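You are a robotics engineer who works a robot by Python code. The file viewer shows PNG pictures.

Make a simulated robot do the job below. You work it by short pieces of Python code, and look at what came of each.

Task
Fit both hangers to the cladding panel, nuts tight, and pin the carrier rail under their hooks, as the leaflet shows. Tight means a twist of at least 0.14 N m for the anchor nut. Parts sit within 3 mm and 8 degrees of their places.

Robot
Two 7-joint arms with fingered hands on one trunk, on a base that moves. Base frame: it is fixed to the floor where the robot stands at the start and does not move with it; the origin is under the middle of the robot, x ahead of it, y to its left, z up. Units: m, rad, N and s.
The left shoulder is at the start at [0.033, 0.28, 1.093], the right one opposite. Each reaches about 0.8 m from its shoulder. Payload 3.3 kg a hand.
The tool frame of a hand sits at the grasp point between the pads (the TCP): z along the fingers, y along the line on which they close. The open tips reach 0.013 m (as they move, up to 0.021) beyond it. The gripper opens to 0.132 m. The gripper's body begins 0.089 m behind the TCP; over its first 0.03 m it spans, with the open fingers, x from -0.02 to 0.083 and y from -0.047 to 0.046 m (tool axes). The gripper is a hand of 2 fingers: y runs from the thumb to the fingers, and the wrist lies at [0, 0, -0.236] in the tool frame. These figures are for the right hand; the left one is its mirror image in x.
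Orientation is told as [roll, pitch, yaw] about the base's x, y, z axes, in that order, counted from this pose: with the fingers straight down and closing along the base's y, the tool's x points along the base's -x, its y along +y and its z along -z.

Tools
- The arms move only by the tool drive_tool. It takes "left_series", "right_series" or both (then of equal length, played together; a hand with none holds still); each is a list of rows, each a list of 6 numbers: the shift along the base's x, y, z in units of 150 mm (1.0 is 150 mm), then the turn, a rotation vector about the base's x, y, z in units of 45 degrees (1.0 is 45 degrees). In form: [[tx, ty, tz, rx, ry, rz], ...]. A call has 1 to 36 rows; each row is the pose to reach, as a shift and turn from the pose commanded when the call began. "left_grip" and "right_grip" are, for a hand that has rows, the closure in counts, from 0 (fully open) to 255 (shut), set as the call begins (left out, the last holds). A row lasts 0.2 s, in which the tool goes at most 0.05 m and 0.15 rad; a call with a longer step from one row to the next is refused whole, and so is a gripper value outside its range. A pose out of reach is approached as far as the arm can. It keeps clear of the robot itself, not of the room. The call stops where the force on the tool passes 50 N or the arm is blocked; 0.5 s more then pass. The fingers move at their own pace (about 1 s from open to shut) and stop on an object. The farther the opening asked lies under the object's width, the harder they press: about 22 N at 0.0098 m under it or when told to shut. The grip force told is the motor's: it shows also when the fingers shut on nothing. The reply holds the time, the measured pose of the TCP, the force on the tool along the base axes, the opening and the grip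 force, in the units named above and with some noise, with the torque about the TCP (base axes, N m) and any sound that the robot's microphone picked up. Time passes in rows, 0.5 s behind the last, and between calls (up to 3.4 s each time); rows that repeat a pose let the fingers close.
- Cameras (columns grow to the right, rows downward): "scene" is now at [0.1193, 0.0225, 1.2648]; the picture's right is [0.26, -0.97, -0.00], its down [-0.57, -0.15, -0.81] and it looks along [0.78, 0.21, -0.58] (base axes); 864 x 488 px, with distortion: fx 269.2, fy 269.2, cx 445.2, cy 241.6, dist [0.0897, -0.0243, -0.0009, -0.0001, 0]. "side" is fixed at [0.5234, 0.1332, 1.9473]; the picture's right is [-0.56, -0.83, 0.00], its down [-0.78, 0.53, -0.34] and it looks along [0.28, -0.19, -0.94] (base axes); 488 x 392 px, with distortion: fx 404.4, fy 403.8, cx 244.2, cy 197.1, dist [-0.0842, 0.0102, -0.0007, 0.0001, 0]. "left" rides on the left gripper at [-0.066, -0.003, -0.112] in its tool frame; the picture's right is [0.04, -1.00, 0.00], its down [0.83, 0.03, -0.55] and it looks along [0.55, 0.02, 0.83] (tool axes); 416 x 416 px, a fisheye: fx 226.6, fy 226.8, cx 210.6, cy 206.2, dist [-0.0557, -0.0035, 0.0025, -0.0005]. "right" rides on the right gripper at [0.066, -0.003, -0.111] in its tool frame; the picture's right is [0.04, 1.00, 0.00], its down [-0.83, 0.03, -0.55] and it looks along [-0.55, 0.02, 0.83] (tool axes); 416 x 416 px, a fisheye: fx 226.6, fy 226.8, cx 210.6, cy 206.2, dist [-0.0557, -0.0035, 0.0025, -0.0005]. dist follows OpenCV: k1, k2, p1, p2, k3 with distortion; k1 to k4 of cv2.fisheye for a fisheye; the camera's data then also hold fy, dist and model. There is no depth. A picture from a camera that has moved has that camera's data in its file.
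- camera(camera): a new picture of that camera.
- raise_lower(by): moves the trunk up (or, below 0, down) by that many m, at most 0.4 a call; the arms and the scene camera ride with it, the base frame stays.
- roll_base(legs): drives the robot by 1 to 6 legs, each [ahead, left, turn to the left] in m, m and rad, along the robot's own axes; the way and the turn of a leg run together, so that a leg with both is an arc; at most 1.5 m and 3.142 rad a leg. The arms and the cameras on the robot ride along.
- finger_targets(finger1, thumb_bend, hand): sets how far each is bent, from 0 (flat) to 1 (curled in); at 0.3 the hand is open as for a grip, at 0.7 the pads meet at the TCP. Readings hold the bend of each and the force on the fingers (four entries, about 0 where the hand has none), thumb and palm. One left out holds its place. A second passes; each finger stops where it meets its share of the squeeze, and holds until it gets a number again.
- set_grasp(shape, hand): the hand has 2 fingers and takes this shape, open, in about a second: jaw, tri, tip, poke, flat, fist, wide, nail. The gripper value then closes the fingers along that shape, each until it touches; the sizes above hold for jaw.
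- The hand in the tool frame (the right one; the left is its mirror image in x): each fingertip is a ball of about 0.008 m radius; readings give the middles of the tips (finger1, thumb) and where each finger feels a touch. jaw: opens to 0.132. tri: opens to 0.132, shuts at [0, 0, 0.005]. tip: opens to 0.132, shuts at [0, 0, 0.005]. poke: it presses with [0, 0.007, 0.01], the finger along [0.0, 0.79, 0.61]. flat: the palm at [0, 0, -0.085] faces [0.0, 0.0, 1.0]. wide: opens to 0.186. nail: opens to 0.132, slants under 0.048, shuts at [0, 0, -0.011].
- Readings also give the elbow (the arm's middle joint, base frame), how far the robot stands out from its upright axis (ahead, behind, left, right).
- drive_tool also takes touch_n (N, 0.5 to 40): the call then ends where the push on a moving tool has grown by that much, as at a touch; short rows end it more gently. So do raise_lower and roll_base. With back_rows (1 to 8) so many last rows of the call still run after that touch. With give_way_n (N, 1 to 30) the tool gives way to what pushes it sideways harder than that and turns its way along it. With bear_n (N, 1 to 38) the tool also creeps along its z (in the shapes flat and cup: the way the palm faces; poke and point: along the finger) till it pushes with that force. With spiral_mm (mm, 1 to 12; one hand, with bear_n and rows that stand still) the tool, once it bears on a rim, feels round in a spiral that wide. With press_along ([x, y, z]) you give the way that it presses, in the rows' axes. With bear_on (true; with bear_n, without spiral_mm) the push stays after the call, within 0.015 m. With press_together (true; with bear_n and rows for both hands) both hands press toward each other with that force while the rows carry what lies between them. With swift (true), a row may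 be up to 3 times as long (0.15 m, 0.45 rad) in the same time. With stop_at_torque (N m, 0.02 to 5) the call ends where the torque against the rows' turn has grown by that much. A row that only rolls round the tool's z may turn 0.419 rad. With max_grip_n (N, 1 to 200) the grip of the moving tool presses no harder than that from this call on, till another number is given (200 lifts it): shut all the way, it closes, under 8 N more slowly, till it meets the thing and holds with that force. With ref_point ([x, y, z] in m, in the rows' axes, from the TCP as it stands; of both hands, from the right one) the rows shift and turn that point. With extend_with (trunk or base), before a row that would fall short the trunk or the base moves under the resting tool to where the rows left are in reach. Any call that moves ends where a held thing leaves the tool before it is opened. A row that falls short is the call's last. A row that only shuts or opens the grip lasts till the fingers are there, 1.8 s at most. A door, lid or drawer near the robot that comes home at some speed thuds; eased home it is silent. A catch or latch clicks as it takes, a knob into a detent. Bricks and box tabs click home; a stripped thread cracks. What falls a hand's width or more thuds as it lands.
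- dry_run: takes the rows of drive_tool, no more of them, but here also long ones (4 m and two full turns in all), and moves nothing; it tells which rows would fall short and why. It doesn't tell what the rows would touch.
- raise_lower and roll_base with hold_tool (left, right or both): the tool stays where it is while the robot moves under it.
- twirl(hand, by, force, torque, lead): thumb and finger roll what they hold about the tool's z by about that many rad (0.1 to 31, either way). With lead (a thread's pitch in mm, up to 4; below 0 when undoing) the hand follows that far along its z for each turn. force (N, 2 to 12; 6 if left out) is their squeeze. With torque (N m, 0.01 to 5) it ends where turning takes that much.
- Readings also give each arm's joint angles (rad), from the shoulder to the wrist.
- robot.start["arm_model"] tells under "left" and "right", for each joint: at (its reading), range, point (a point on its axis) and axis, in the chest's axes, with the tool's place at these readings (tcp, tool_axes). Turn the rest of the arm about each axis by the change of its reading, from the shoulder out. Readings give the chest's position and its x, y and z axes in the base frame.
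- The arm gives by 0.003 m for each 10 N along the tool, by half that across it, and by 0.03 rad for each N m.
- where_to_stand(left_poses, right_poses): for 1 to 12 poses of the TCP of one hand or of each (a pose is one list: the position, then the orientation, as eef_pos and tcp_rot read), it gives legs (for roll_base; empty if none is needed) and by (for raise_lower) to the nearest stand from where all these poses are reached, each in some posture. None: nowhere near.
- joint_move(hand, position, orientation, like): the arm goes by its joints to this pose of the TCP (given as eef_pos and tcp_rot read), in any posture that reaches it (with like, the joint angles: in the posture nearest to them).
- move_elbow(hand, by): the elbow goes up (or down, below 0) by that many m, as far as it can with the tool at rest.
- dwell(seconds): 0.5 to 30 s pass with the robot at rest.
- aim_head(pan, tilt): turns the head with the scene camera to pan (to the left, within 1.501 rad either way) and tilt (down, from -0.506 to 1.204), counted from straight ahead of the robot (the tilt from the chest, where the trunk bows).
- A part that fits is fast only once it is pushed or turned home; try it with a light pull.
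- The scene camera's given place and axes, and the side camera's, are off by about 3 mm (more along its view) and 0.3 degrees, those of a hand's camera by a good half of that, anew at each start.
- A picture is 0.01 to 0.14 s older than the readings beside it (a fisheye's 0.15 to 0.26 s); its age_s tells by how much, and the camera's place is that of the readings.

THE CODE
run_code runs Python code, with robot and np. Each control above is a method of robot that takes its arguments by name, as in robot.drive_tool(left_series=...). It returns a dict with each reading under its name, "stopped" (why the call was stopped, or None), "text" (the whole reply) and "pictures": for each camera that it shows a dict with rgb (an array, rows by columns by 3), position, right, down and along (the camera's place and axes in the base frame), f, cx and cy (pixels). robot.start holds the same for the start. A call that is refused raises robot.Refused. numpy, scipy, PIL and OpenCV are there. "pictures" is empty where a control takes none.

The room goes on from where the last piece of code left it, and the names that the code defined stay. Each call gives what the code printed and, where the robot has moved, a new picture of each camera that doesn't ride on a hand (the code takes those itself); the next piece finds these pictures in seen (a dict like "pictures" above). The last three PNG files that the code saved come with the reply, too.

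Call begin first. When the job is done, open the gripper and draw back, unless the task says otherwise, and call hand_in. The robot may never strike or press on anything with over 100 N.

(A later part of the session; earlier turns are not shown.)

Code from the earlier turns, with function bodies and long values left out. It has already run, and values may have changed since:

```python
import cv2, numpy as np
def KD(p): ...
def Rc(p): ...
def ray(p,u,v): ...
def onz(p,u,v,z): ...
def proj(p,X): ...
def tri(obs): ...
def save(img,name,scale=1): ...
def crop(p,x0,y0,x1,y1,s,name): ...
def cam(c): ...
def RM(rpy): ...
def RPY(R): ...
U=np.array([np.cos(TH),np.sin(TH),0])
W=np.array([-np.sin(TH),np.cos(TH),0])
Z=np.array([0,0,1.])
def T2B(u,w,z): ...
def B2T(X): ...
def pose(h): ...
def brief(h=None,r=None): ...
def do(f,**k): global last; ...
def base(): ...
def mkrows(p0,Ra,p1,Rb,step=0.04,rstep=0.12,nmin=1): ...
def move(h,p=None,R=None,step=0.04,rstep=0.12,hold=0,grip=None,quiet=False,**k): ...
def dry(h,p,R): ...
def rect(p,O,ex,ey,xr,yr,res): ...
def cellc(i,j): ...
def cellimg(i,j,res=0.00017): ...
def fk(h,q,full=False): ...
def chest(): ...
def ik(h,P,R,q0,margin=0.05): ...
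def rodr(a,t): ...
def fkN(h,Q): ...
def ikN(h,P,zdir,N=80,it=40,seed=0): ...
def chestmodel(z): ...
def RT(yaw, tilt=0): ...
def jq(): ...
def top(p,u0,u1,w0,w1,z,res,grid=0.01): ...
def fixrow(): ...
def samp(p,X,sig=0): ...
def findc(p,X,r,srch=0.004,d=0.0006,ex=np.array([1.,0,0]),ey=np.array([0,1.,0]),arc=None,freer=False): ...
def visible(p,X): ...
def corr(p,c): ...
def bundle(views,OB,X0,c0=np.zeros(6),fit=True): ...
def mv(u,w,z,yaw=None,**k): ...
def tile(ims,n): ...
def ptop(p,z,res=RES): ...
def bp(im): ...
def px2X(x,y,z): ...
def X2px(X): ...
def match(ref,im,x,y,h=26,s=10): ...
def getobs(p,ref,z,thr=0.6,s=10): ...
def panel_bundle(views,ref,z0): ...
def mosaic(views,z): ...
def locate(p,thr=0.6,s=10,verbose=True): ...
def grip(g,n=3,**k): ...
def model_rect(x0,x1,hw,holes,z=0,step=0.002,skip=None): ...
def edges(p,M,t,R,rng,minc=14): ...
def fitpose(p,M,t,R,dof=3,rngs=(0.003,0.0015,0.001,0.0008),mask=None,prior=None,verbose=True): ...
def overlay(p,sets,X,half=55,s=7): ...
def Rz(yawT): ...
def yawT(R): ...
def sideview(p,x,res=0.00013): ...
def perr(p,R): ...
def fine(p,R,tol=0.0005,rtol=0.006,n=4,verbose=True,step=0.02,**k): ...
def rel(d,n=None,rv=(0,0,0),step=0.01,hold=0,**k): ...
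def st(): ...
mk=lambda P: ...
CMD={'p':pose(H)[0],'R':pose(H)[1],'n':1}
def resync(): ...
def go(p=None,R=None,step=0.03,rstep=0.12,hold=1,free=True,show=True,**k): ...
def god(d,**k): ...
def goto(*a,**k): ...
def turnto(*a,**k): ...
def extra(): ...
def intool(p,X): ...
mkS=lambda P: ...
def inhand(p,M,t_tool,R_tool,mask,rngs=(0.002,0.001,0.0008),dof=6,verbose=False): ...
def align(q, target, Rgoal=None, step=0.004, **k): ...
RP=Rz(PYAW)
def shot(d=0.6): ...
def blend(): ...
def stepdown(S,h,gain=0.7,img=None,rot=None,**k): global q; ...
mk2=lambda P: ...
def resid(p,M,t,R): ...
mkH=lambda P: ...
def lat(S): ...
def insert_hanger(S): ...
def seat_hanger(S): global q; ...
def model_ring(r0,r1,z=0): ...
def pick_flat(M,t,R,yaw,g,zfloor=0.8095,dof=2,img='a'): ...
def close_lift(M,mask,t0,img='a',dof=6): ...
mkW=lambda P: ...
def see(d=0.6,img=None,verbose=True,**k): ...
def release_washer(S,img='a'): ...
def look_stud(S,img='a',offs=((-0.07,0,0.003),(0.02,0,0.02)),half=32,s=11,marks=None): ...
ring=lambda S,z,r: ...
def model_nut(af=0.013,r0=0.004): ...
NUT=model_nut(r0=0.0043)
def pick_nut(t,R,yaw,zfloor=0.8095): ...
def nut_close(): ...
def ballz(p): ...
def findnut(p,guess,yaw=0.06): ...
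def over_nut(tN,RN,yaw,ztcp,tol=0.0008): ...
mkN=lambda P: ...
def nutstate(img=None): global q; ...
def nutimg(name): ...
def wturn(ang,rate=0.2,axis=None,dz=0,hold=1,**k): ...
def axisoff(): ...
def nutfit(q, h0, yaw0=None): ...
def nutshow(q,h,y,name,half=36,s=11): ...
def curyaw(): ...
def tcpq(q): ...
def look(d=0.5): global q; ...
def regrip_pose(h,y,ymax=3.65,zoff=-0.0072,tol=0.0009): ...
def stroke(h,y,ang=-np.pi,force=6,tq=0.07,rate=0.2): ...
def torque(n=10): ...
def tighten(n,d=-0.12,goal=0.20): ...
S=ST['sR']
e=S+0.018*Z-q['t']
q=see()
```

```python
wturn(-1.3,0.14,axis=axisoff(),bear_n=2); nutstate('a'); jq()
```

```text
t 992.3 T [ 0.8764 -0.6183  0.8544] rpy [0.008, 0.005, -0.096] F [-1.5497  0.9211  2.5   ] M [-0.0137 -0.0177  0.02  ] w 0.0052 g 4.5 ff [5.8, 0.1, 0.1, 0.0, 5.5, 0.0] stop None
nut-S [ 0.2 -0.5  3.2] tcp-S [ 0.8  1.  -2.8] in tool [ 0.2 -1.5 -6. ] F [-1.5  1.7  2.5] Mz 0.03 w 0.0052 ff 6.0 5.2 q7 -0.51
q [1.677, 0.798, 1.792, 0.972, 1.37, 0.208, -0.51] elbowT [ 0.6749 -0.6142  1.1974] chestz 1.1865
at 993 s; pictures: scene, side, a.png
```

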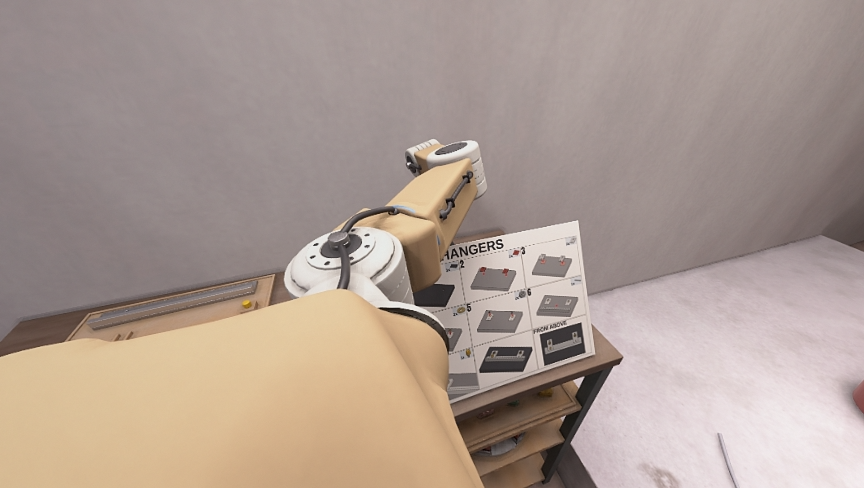

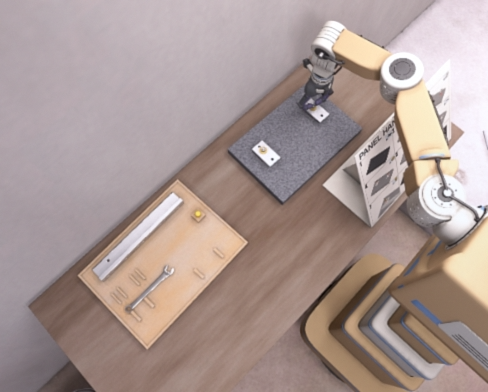

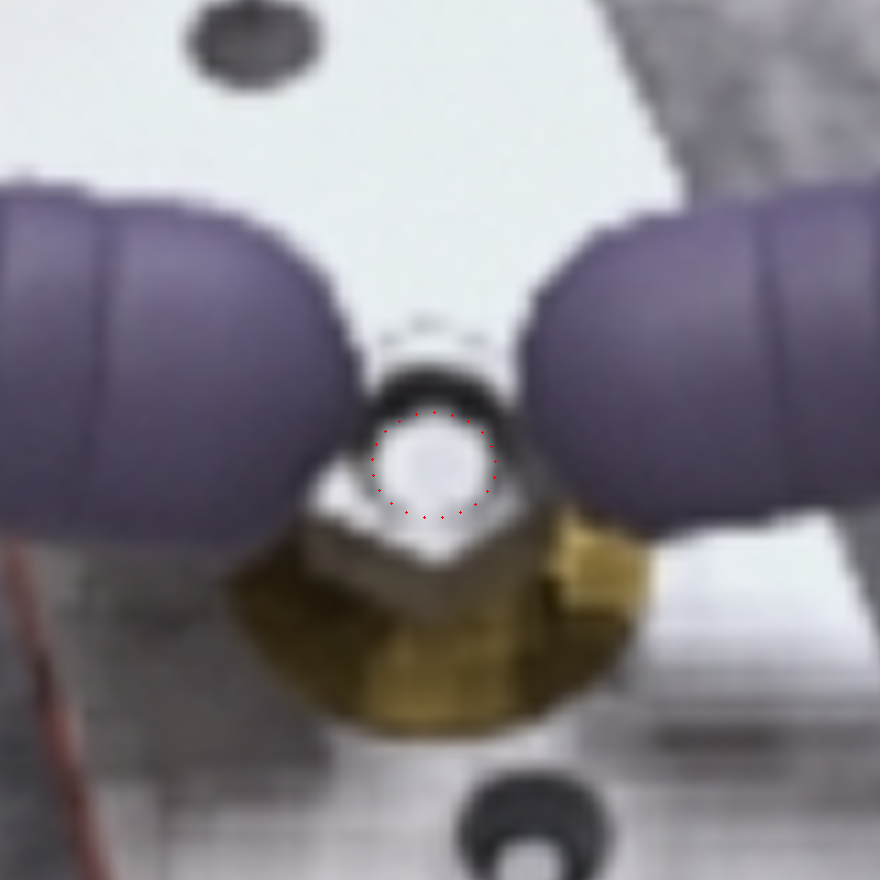

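```python
god(0*Z,hold=3,left_grip=208); look()
h,y,s=nutfit(q,0.0025); print(h,y,s,curyaw())
save(overlay(q,[(NUT[0]@Rz(y).T+S+h*Z,(0,255,0)),(ring(S,S[2],0.0032),(255,0,0))],S,36,11),'a')
```

```text
t 994.5 T [ 0.8769 -0.6183  0.8535] rpy [0.007, 0.005, -0.092] F [0.6667 0.2748 0.3   ] M [-0.0098  0.002   0.02  ] w 0.0235 g 0.0 ff [0.0, 0.1, 0.0, 0.0, 0.0, 0.0] stop None
0.0031 0.77 6.759833335876465 -0.289
at 995 s; pictures: scene, side, a.png
```

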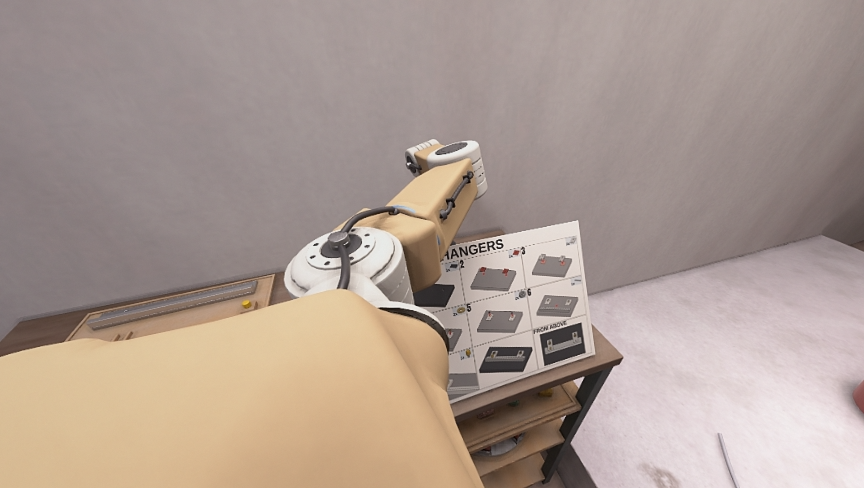

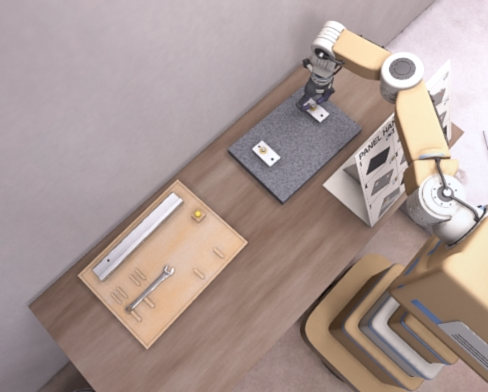

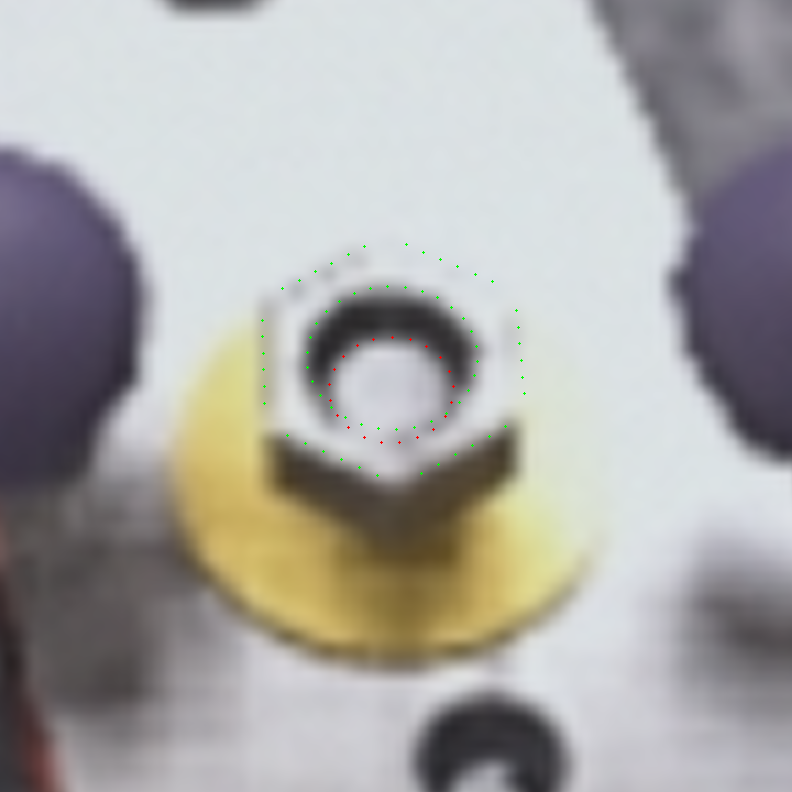

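```python
h=0.0027; ims=[]
for i in range(3):
    h_,y,r=stroke(h,y); h-=0.000625
    ims.append(overlay(q,[(NUT[0]@Rz(y).T+S+h*Z,(0,255,0)),(ring(S,S[2],0.0032),(255,0,0))],S,28,8))
    print('   h model',h,'fit',h_)
    if r['stopped']: print(r['stopped']); break
save(np.hstack(ims),'a')
```

```text
regrip yaw 2.86 off [-0.1 -0.1  0.3] tries 1
t 1005.4 T [ 0.8785 -0.6185  0.8525] rpy [0.001, 0.004, -0.08] F [-2.3736  1.3915  3.6   ] M [-0.0078  0.0118  0.01  ] w 0.0068 g 5.9 ff [5.8, 0.0, 0.1, 0.1, 6.9, 0.0] stop None
turned -3.14 w0 0.0071 Mz 0.010 -> h 2.3 hex 0.81 (hand 0.77) elbow z 1.210
   h model 0.002075 fit 0.0023
  regrip yaw 2.90 off [-0.3  0.7  0.4] tries 2
t 1019.6 T [ 0.8757 -0.6168  0.8517] rpy [-0.002, 0.007, -0.046] F [-1.4512 -0.1182  3.    ] M [-0.0235 -0.0157 -0.02  ] w 0.0066 g 6.0 ff [4.9, 0.1, 0.0, 0.0, 6.4, 0.0] stop None
turned -3.15 w0 0.0073 Mz -0.020 -> h 1.9 hex 0.88 (hand 0.80) elbow z 1.210
   h model 0.00145 fit 0.0018750000000000017
  regrip yaw 2.97 off [ 0.6 -0.1 -0.5] tries 1
t 1032.5 T [ 0.8769 -0.619   0.8509] rpy [0.0, 0.005, 0.026] F [-1.8836  2.3134  2.7   ] M [ 0.0157  0.0275 -0.02  ] w 0.0074 g 5.8 ff [6.4, 0.0, 0.1, 0.0, 5.0, 0.0] stop None
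turned -3.14 w0 0.0069 Mz -0.010 -> h 1.3 hex 0.91 (hand 0.88) elbow z 1.212
   h model 0.0008249999999999999 fit 0.0012500000000000015
at 1035 s; pictures: scene, side, a.png
```

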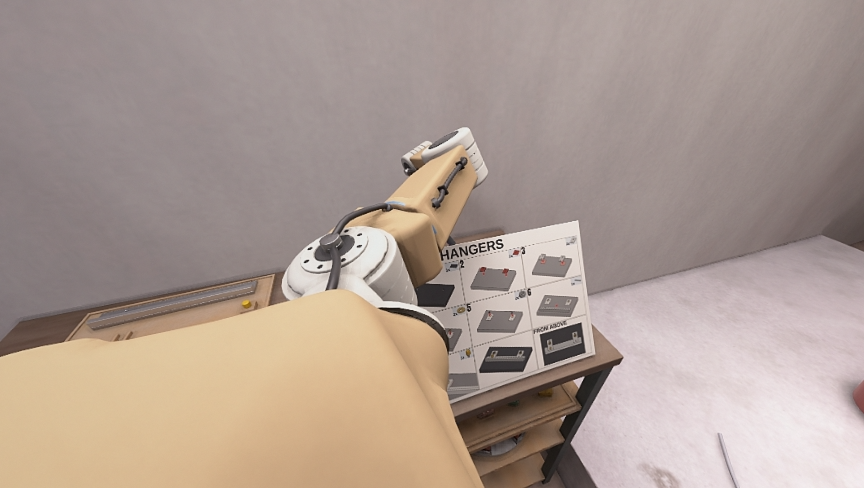

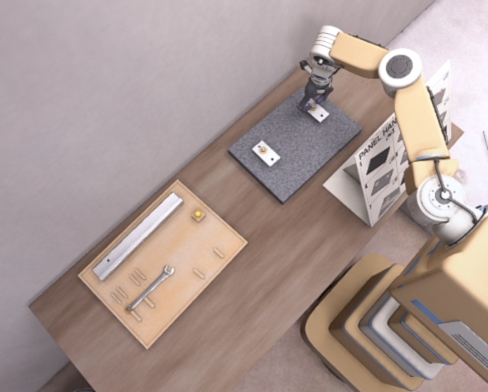

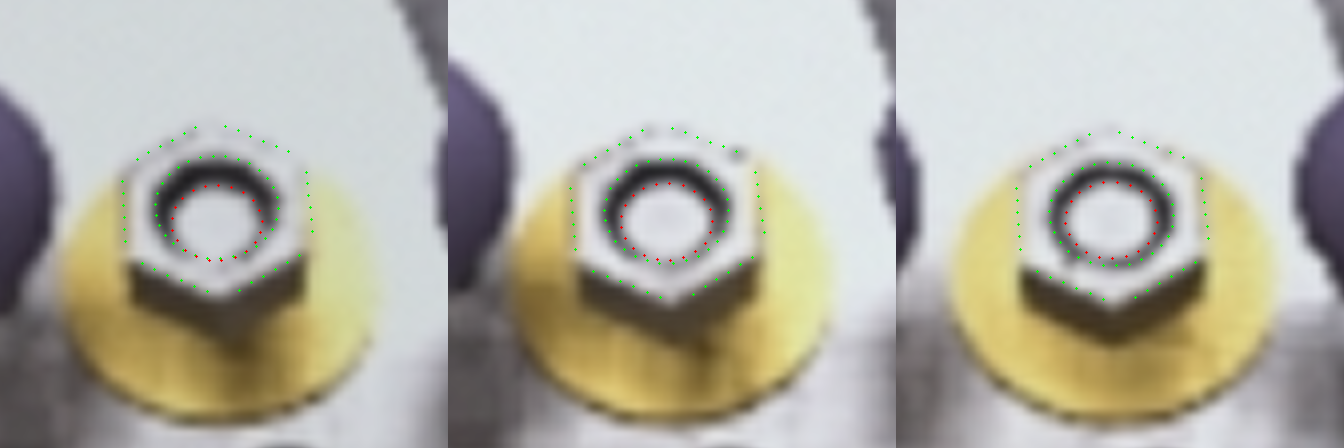

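```python
ims=[]; h=0.001
for i in range(6):
    h_,y,r=stroke(h,y); h=max(h-0.000625,-0.0013)
    ims.append(overlay(q,[(NUT[0]@Rz(y).T+S+h*Z,(0,255,0)),(ring(S,S[2],0.0032),(255,0,0))],S,28,8))
    print('   h model',h,'fit',h_)
    if r['stopped'] or r['left_ft_torque'][2]>0.055: print(r['stopped']); break
save(tile(ims,3) if len(ims)>3 else np.hstack(ims),'a')
```

```text
regrip yaw 3.00 off [ 0.2 -0.8 -0.1] tries 1
t 1045.5 T [ 0.8773 -0.6185  0.8503] rpy [0.002, 0.001, 0.058] F [0.5293 0.6082 2.5   ] M [ 0.0275 -0.0157  0.01  ] w 0.0067 g 6.3 ff [6.7, 0.0, 0.1, 0.1, 5.0, 0.0] stop None
turned -3.14 w0 0.0073 Mz 0.000 -> h 0.8 hex 0.91 (hand 0.91) elbow z 1.210
   h model 0.000375 fit 0.0008000000000000017
  regrip yaw 3.00 off [0.1 0.1 0.2] tries 0
t 1056.8 T [ 0.8779 -0.6176  0.8491] rpy [0.0, 0.008, 0.055] F [-1.9411 -1.0402  2.6   ] M [ 0.0412  0.002  -0.01  ] w 0.0064 g 5.8 ff [4.8, 0.0, 0.0, 0.0, 6.2, 0.1] stop None
turned -3.14 w0 0.0077 Mz -0.010 -> h 0.2 hex 0.95 (hand 0.91) elbow z 1.211
   h model -0.00025 fit 0.00017500000000000154
  regrip yaw 3.04 off [-0.1  0.4  0.3] tries 3
t 1072.0 T [ 0.8751 -0.617   0.8485] rpy [0.004, 0.003, 0.091] F [-1.882  -1.7658  1.4   ] M [ 0.0177 -0.0137  0.    ] w 0.0073 g 6.1 ff [4.1, 0.0, 0.0, 0.1, 5.6, 0.1] stop None
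turned -3.14 w0 0.0074 Mz 0.000 -> h -1.6 hex 0.84 (hand 0.94) elbow z 1.205
   h model -0.000875 fit -0.0016499999999999991
  regrip yaw 2.93 off [-0.1  0.8  0.3] tries 1
t 1084.9 T [ 0.8751 -0.6174  0.8491] rpy [0.003, 0.001, -0.017] F [-0.1168 -2.1181  0.9   ] M [ 0.0059  0.0294 -0.02  ] w 0.0067 g 5.6 ff [4.7, 0.1, 0.0, 0.0, 6.1, 0.0] stop None
turned -3.15 w0 0.0071 Mz -0.020 -> h -0.9 hex 0.70 (hand 0.83) elbow z 1.210
   h model -0.0013 fit -0.000875000000000006
  regrip yaw 2.79 off [0.1 0.5 0.3] tries 3
t 1099.6 T [ 0.877  -0.6176  0.8487] rpy [-0.001, 0.002, -0.149] F [ 0.6086 -1.5491  2.    ] M [-0.0177  0.0137  0.03  ] w 0.0071 g 5.7 ff [5.3, 0.1, 0.0, 0.1, 7.0, 0.1] stop None
turned -3.14 w0 0.0067 Mz 0.020 -> h -1.9 hex 0.67 (hand 0.70) elbow z 1.205
   h model -0.0013 fit -0.001900000000000005
  regrip yaw 2.76 off [-0.2  0.5 -0.2] tries 2
t 1113.4 T [ 0.8755 -0.6174  0.8488] rpy [0.001, 0.007, -0.191] F [ 0.1768 -0.6471  1.4   ] M [-0.0196  0.0039  0.02  ] w 0.0069 g 6.0 ff [4.7, 0.0, 0.1, 0.0, 6.2, 0.0] stop None
turned -3.15 w0 0.0079 Mz -0.040 -> h -0.7 hex 0.67 (hand 0.66) elbow z 1.207
   h model -0.0013 fit -0.000700000000000007
at 1116 s; pictures: scene, side, a.png
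```

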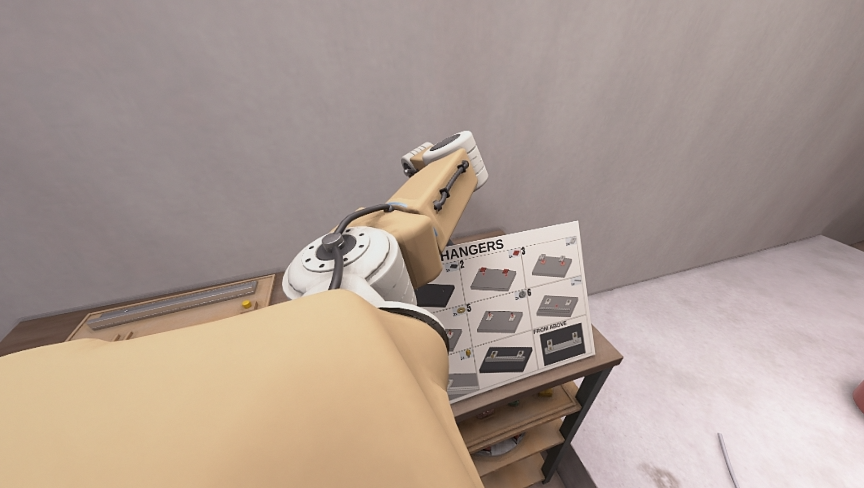

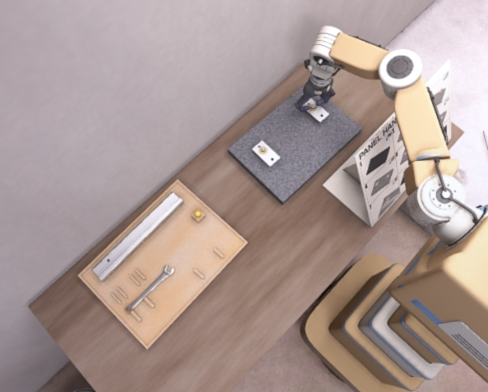

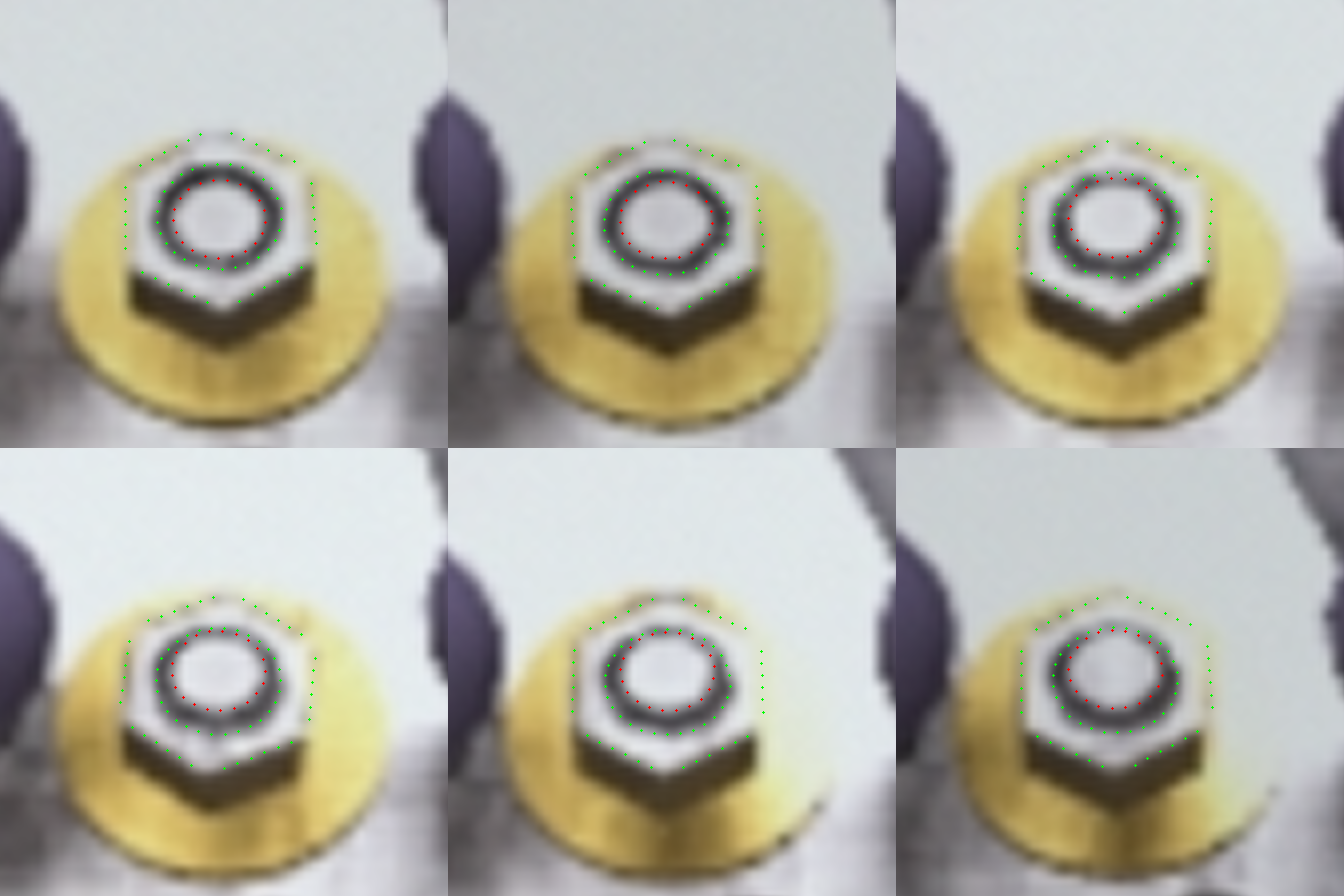

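```python
h=-0.0013
regrip_pose(h,y,zoff=-0.008)
hh,yy,s=nutfit(q,h); print(hh,yy,s,curyaw()%(np.pi/3))
ims=[overlay(q,[(NUT[0]@Rz(yy).T+S+h*Z,(0,255,0))],S,36,8)]
god(0*Z,hold=6,left_grip=255,max_grip_n=20); look()
print(torque(6))
tighten(5,goal=0.19)
save(tile(ims,3),'a')
```

```text
regrip yaw 2.76 off [0.7 0.1 0.2] tries 1
-0.0021000000000000038 0.6300000000000001 8.536556243896484 0.6636048976068047
t 1121.8 T [ 0.8752 -0.6185  0.8485] rpy [-0.001, -0.002, 2.955] F [0.  0.  3.1] M [ 0.002   0.0098 -0.02  ] w 0.0083 g 5.3 ff [4.8, 0.1, 0.0, 0.0, 5.5, 0.0] stop None
(array([ 0.0203, -0.0091, -0.005 ]), np.float64(0.0069721668877839645), array([-0.206 ,  0.0751,  2.5833]))
turn -0.12 yaw 2.640 Mz 0.055 +-0.003 F [-1.7 -0.3  0.8] w 0.0063 ff 17.0 15.8 None
turn -0.24 yaw 2.524 Mz 0.097 +-0.008 F [-2.9 -0.2  2.9] w 0.0058 ff 18.9 16.8 None
turn -0.36 yaw 2.401 Mz 0.103 +-0.007 F [-2.9  0.5  4.8] w 0.0059 ff 20.0 17.7 None
turn -0.48 yaw 2.284 Mz 0.113 +-0.009 F [-4.3  2.4  5.1] w 0.0059 ff 20.8 18.0 None
turn -0.60 yaw 2.165 Mz 0.138 +-0.009 F [-4.9  0.6  3.5] w 0.0059 ff 21.4 16.4 None
at 1148 s; pictures: scene, side, a.png
```

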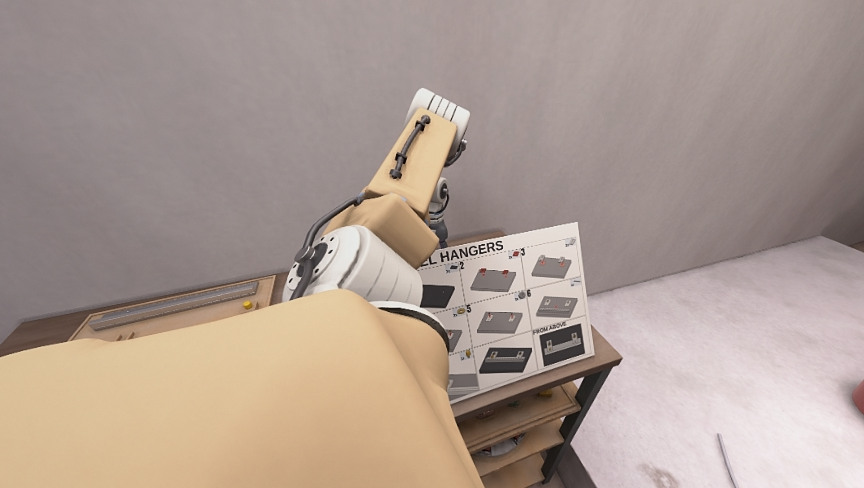

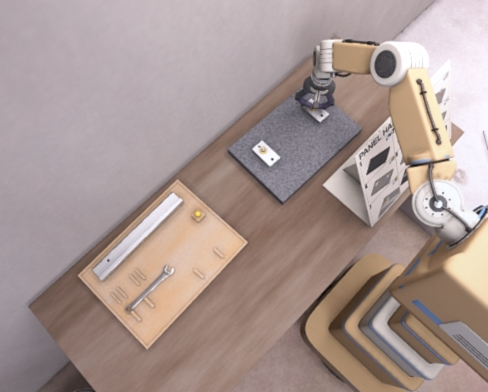

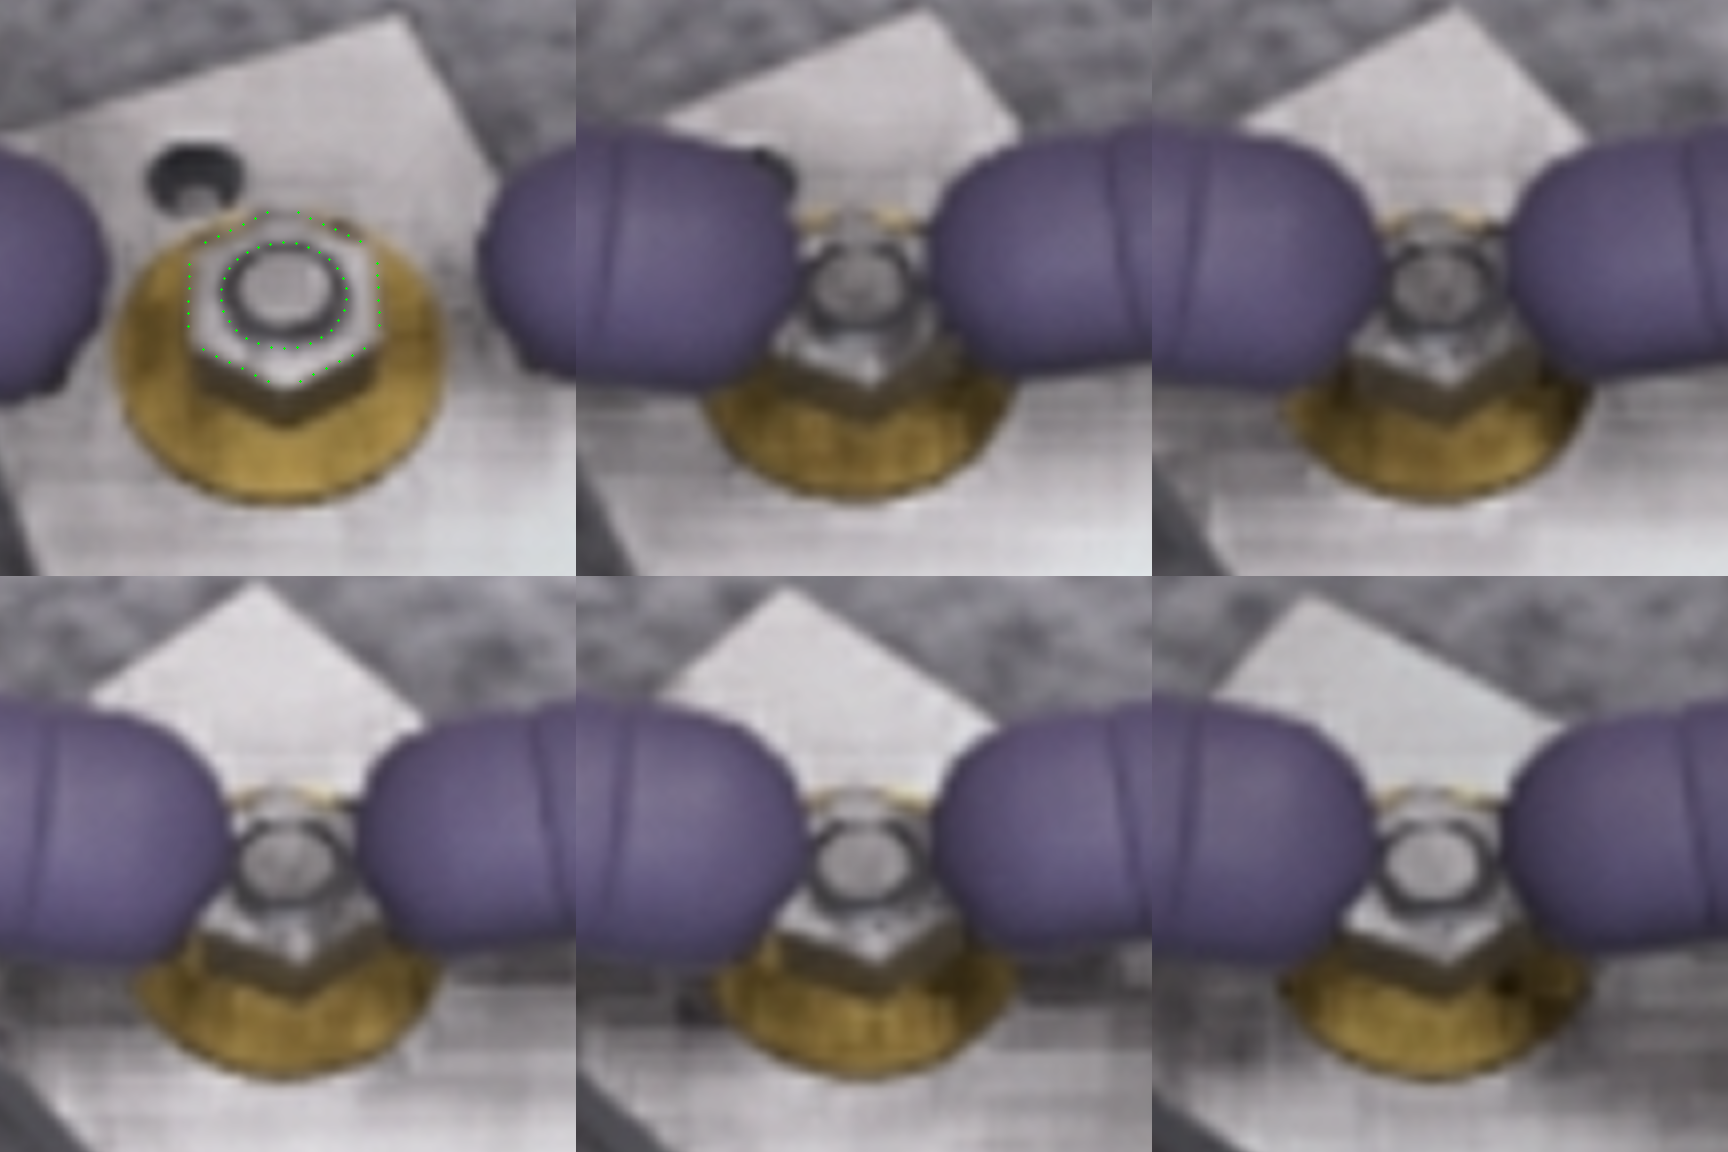

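```python
ims=[]
rel(-0.0006*U,hold=1); resync(); look()
tighten(6,goal=0.2)
save(tile(ims,3),'a')
```

```text
turn -0.12 yaw 2.040 Mz 0.152 +-0.004 F [-2.6 -0.5  0.1] w 0.0058 ff 19.4 15.8 None
turn -0.24 yaw 1.923 Mz 0.165 +-0.011 F [ 0.3 -1.3  2.5] w 0.0058 ff 19.3 18.0 None
turn -0.36 yaw 1.806 Mz 0.195 +-0.003 F [ 1.6 -0.2  3.5] w 0.0058 ff 18.9 19.0 None
turn -0.48 yaw 1.686 Mz 0.208 +-0.011 F [ 1.8 -1.9  2.9] w 0.0058 ff 20.5 19.7 None
at 1167 s; pictures: scene, side, a.png
```

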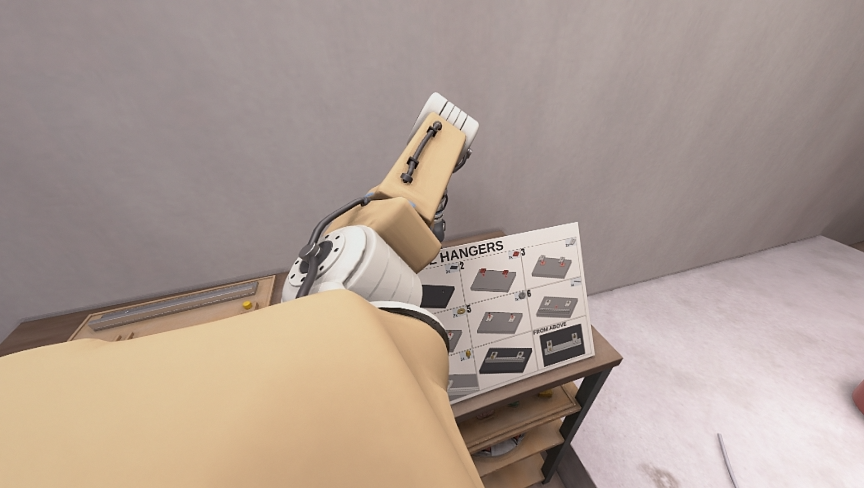

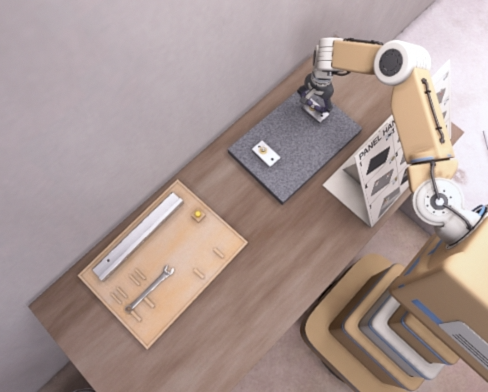

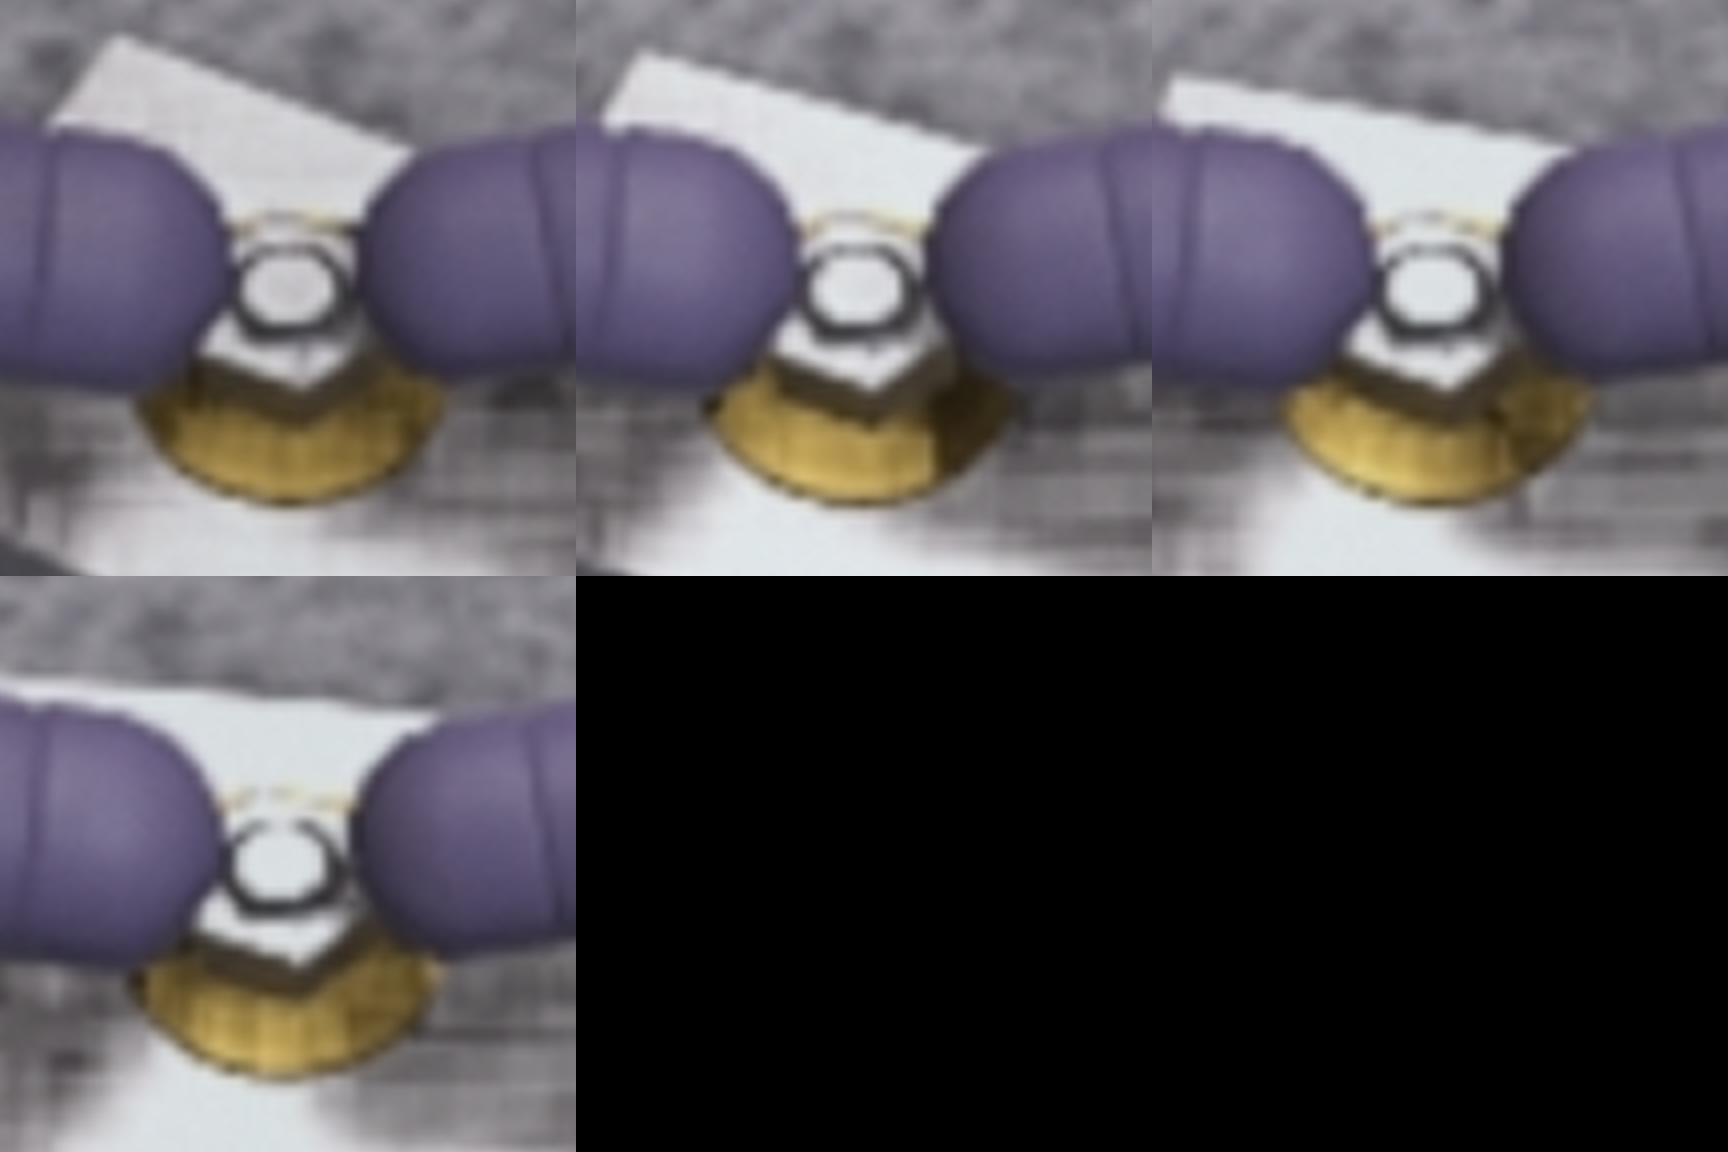

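```python
ims=[]
rel(0.0007*Z,hold=1); resync(); look()
tighten(2,d=-0.07,goal=0.21)
god(0*Z,hold=3,left_grip=208); look()
print(torque(6))
hh,yy,s=nutfit(q,-0.0013); print(hh,yy,s,curyaw()%(np.pi/3))
ims.append(overlay(q,[(NUT[0]@Rz(yy).T+S+hh*Z,(0,255,0))],S,36,8))
god(0.03*Z,step=0.006)
save(np.hstack(ims),'a')
```

```text
turn -0.07 yaw 1.614 Mz 0.163 +-0.007 F [-1.7 -0.4  2.7] w 0.005 ff 21.8 18.0 None
turn -0.14 yaw 1.542 Mz 0.148 +-0.006 F [ 1.9 -1.6  0.2] w 0.005 ff 19.1 19.3 None
t 1178.1 T [ 0.8755 -0.6183  0.8488] rpy [-0.002, -0.001, 1.734] F [-0.2155 -0.5688 -0.2   ] M [-0.0176 -0.0373  0.02  ] w 0.0235 g 0.2 ff [0.1, 0.1, 0.0, 0.0, 0.1, 0.1] stop None
(array([-0.0039, -0.0026,  0.0017]), np.float64(0.005970607016723522), array([-0.1013, -0.1667,  0.2833]))
-0.0009000000000000058 0.805 7.962050437927246 0.48980244880340207
t 1183.4 T [ 0.8753 -0.6191  0.8774] rpy [-0.002, -0.001, 1.734] F [ 0.9611 -0.2938 -0.1   ] M [ 0.0098 -0.002   0.01  ] w 0.024 g 0.1 ff [0.0, 0.0, 0.0, 0.0, 0.0, 0.0] stop None
at 1183 s; pictures: scene, side, a.png
```

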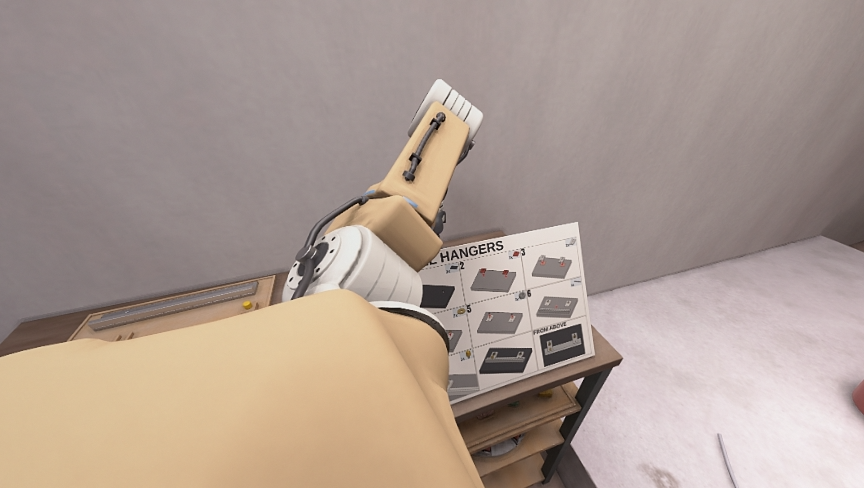

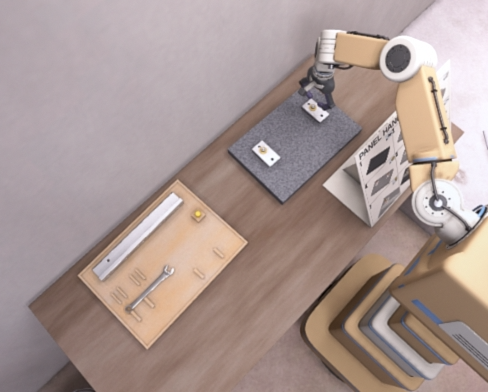

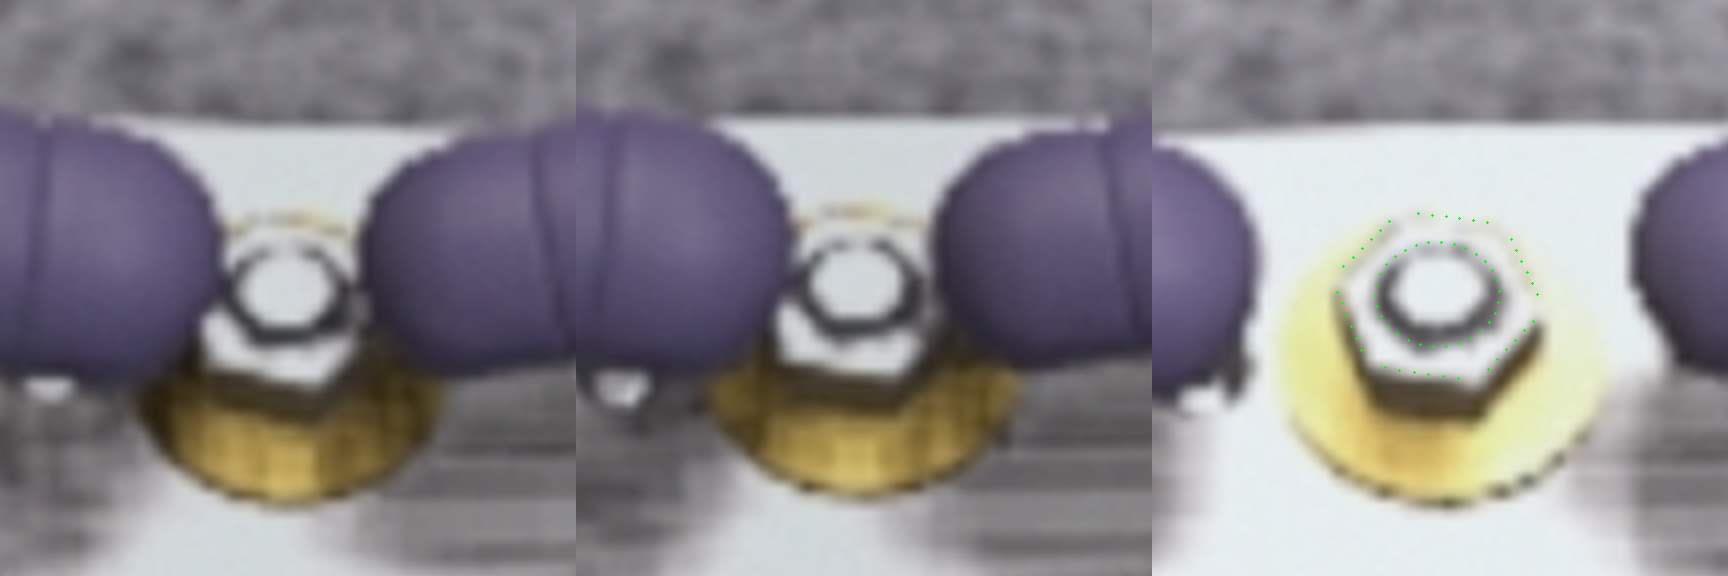

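```python
y=yy; h=-0.0013
turnto(y+2*np.pi/3, *B2T(CMD['p']))
look(); e=S+(h-0.008)*Z-q['tcp'][0]; god(np.r_[e[:2],e[2]+0.004],step=0.005,show=False); look()
regrip_pose(h,y,zoff=-0.008)
hh,yy,s=nutfit(q,h); print(hh,yy,s,curyaw()%(np.pi/3)); y_before=yy
ims=[overlay(q,[(NUT[0]@Rz(yy).T+S+h*Z,(0,255,0))],S,36,8)]
god(0*Z,hold=8,left_grip=255,max_grip_n=200); look()
print(torque(6))
tighten(5,d=-0.08,goal=0.21)
save(tile(ims,3),'a')
```

```text
at [ 0.8759 -0.6178  0.8816] yaw 2.904 q [2.396, 0.871, 2.213, 1.346, 0.3, 0.696, 1.932] None
  regrip yaw 2.90 off [ 0.1  0.8 -0. ] tries 2
-0.0021000000000000038 0.805 9.217178344726562 0.8056048976068046
t 1193.9 T [ 0.8761 -0.6205  0.8484] rpy [0.005, 0.007, 3.098] F [-0.1959 -0.4708  2.9   ] M [ 0.0275 -0.0157  0.02  ] w 0.0057 g 20.5 ff [16.9, 0.1, 0.1, 0.1, 16.6, 0.0] stop None
(array([ 0.0078,  0.0052, -0.0083]), np.float64(0.005970607016723522), array([-0.6928, -0.3206,  3.1833]))
turn -0.08 yaw 2.826 Mz 0.188 +-0.009 F [ 1.3 -1.6  3.1] w 0.0054 ff 20.8 19.7 None
turn -0.16 yaw 2.745 Mz 0.213 +-0.005 F [ 1.4 -1.9  0.4] w 0.0048 ff 20.2 18.8 None
at 1206 s; pictures: scene, side, a.png
```

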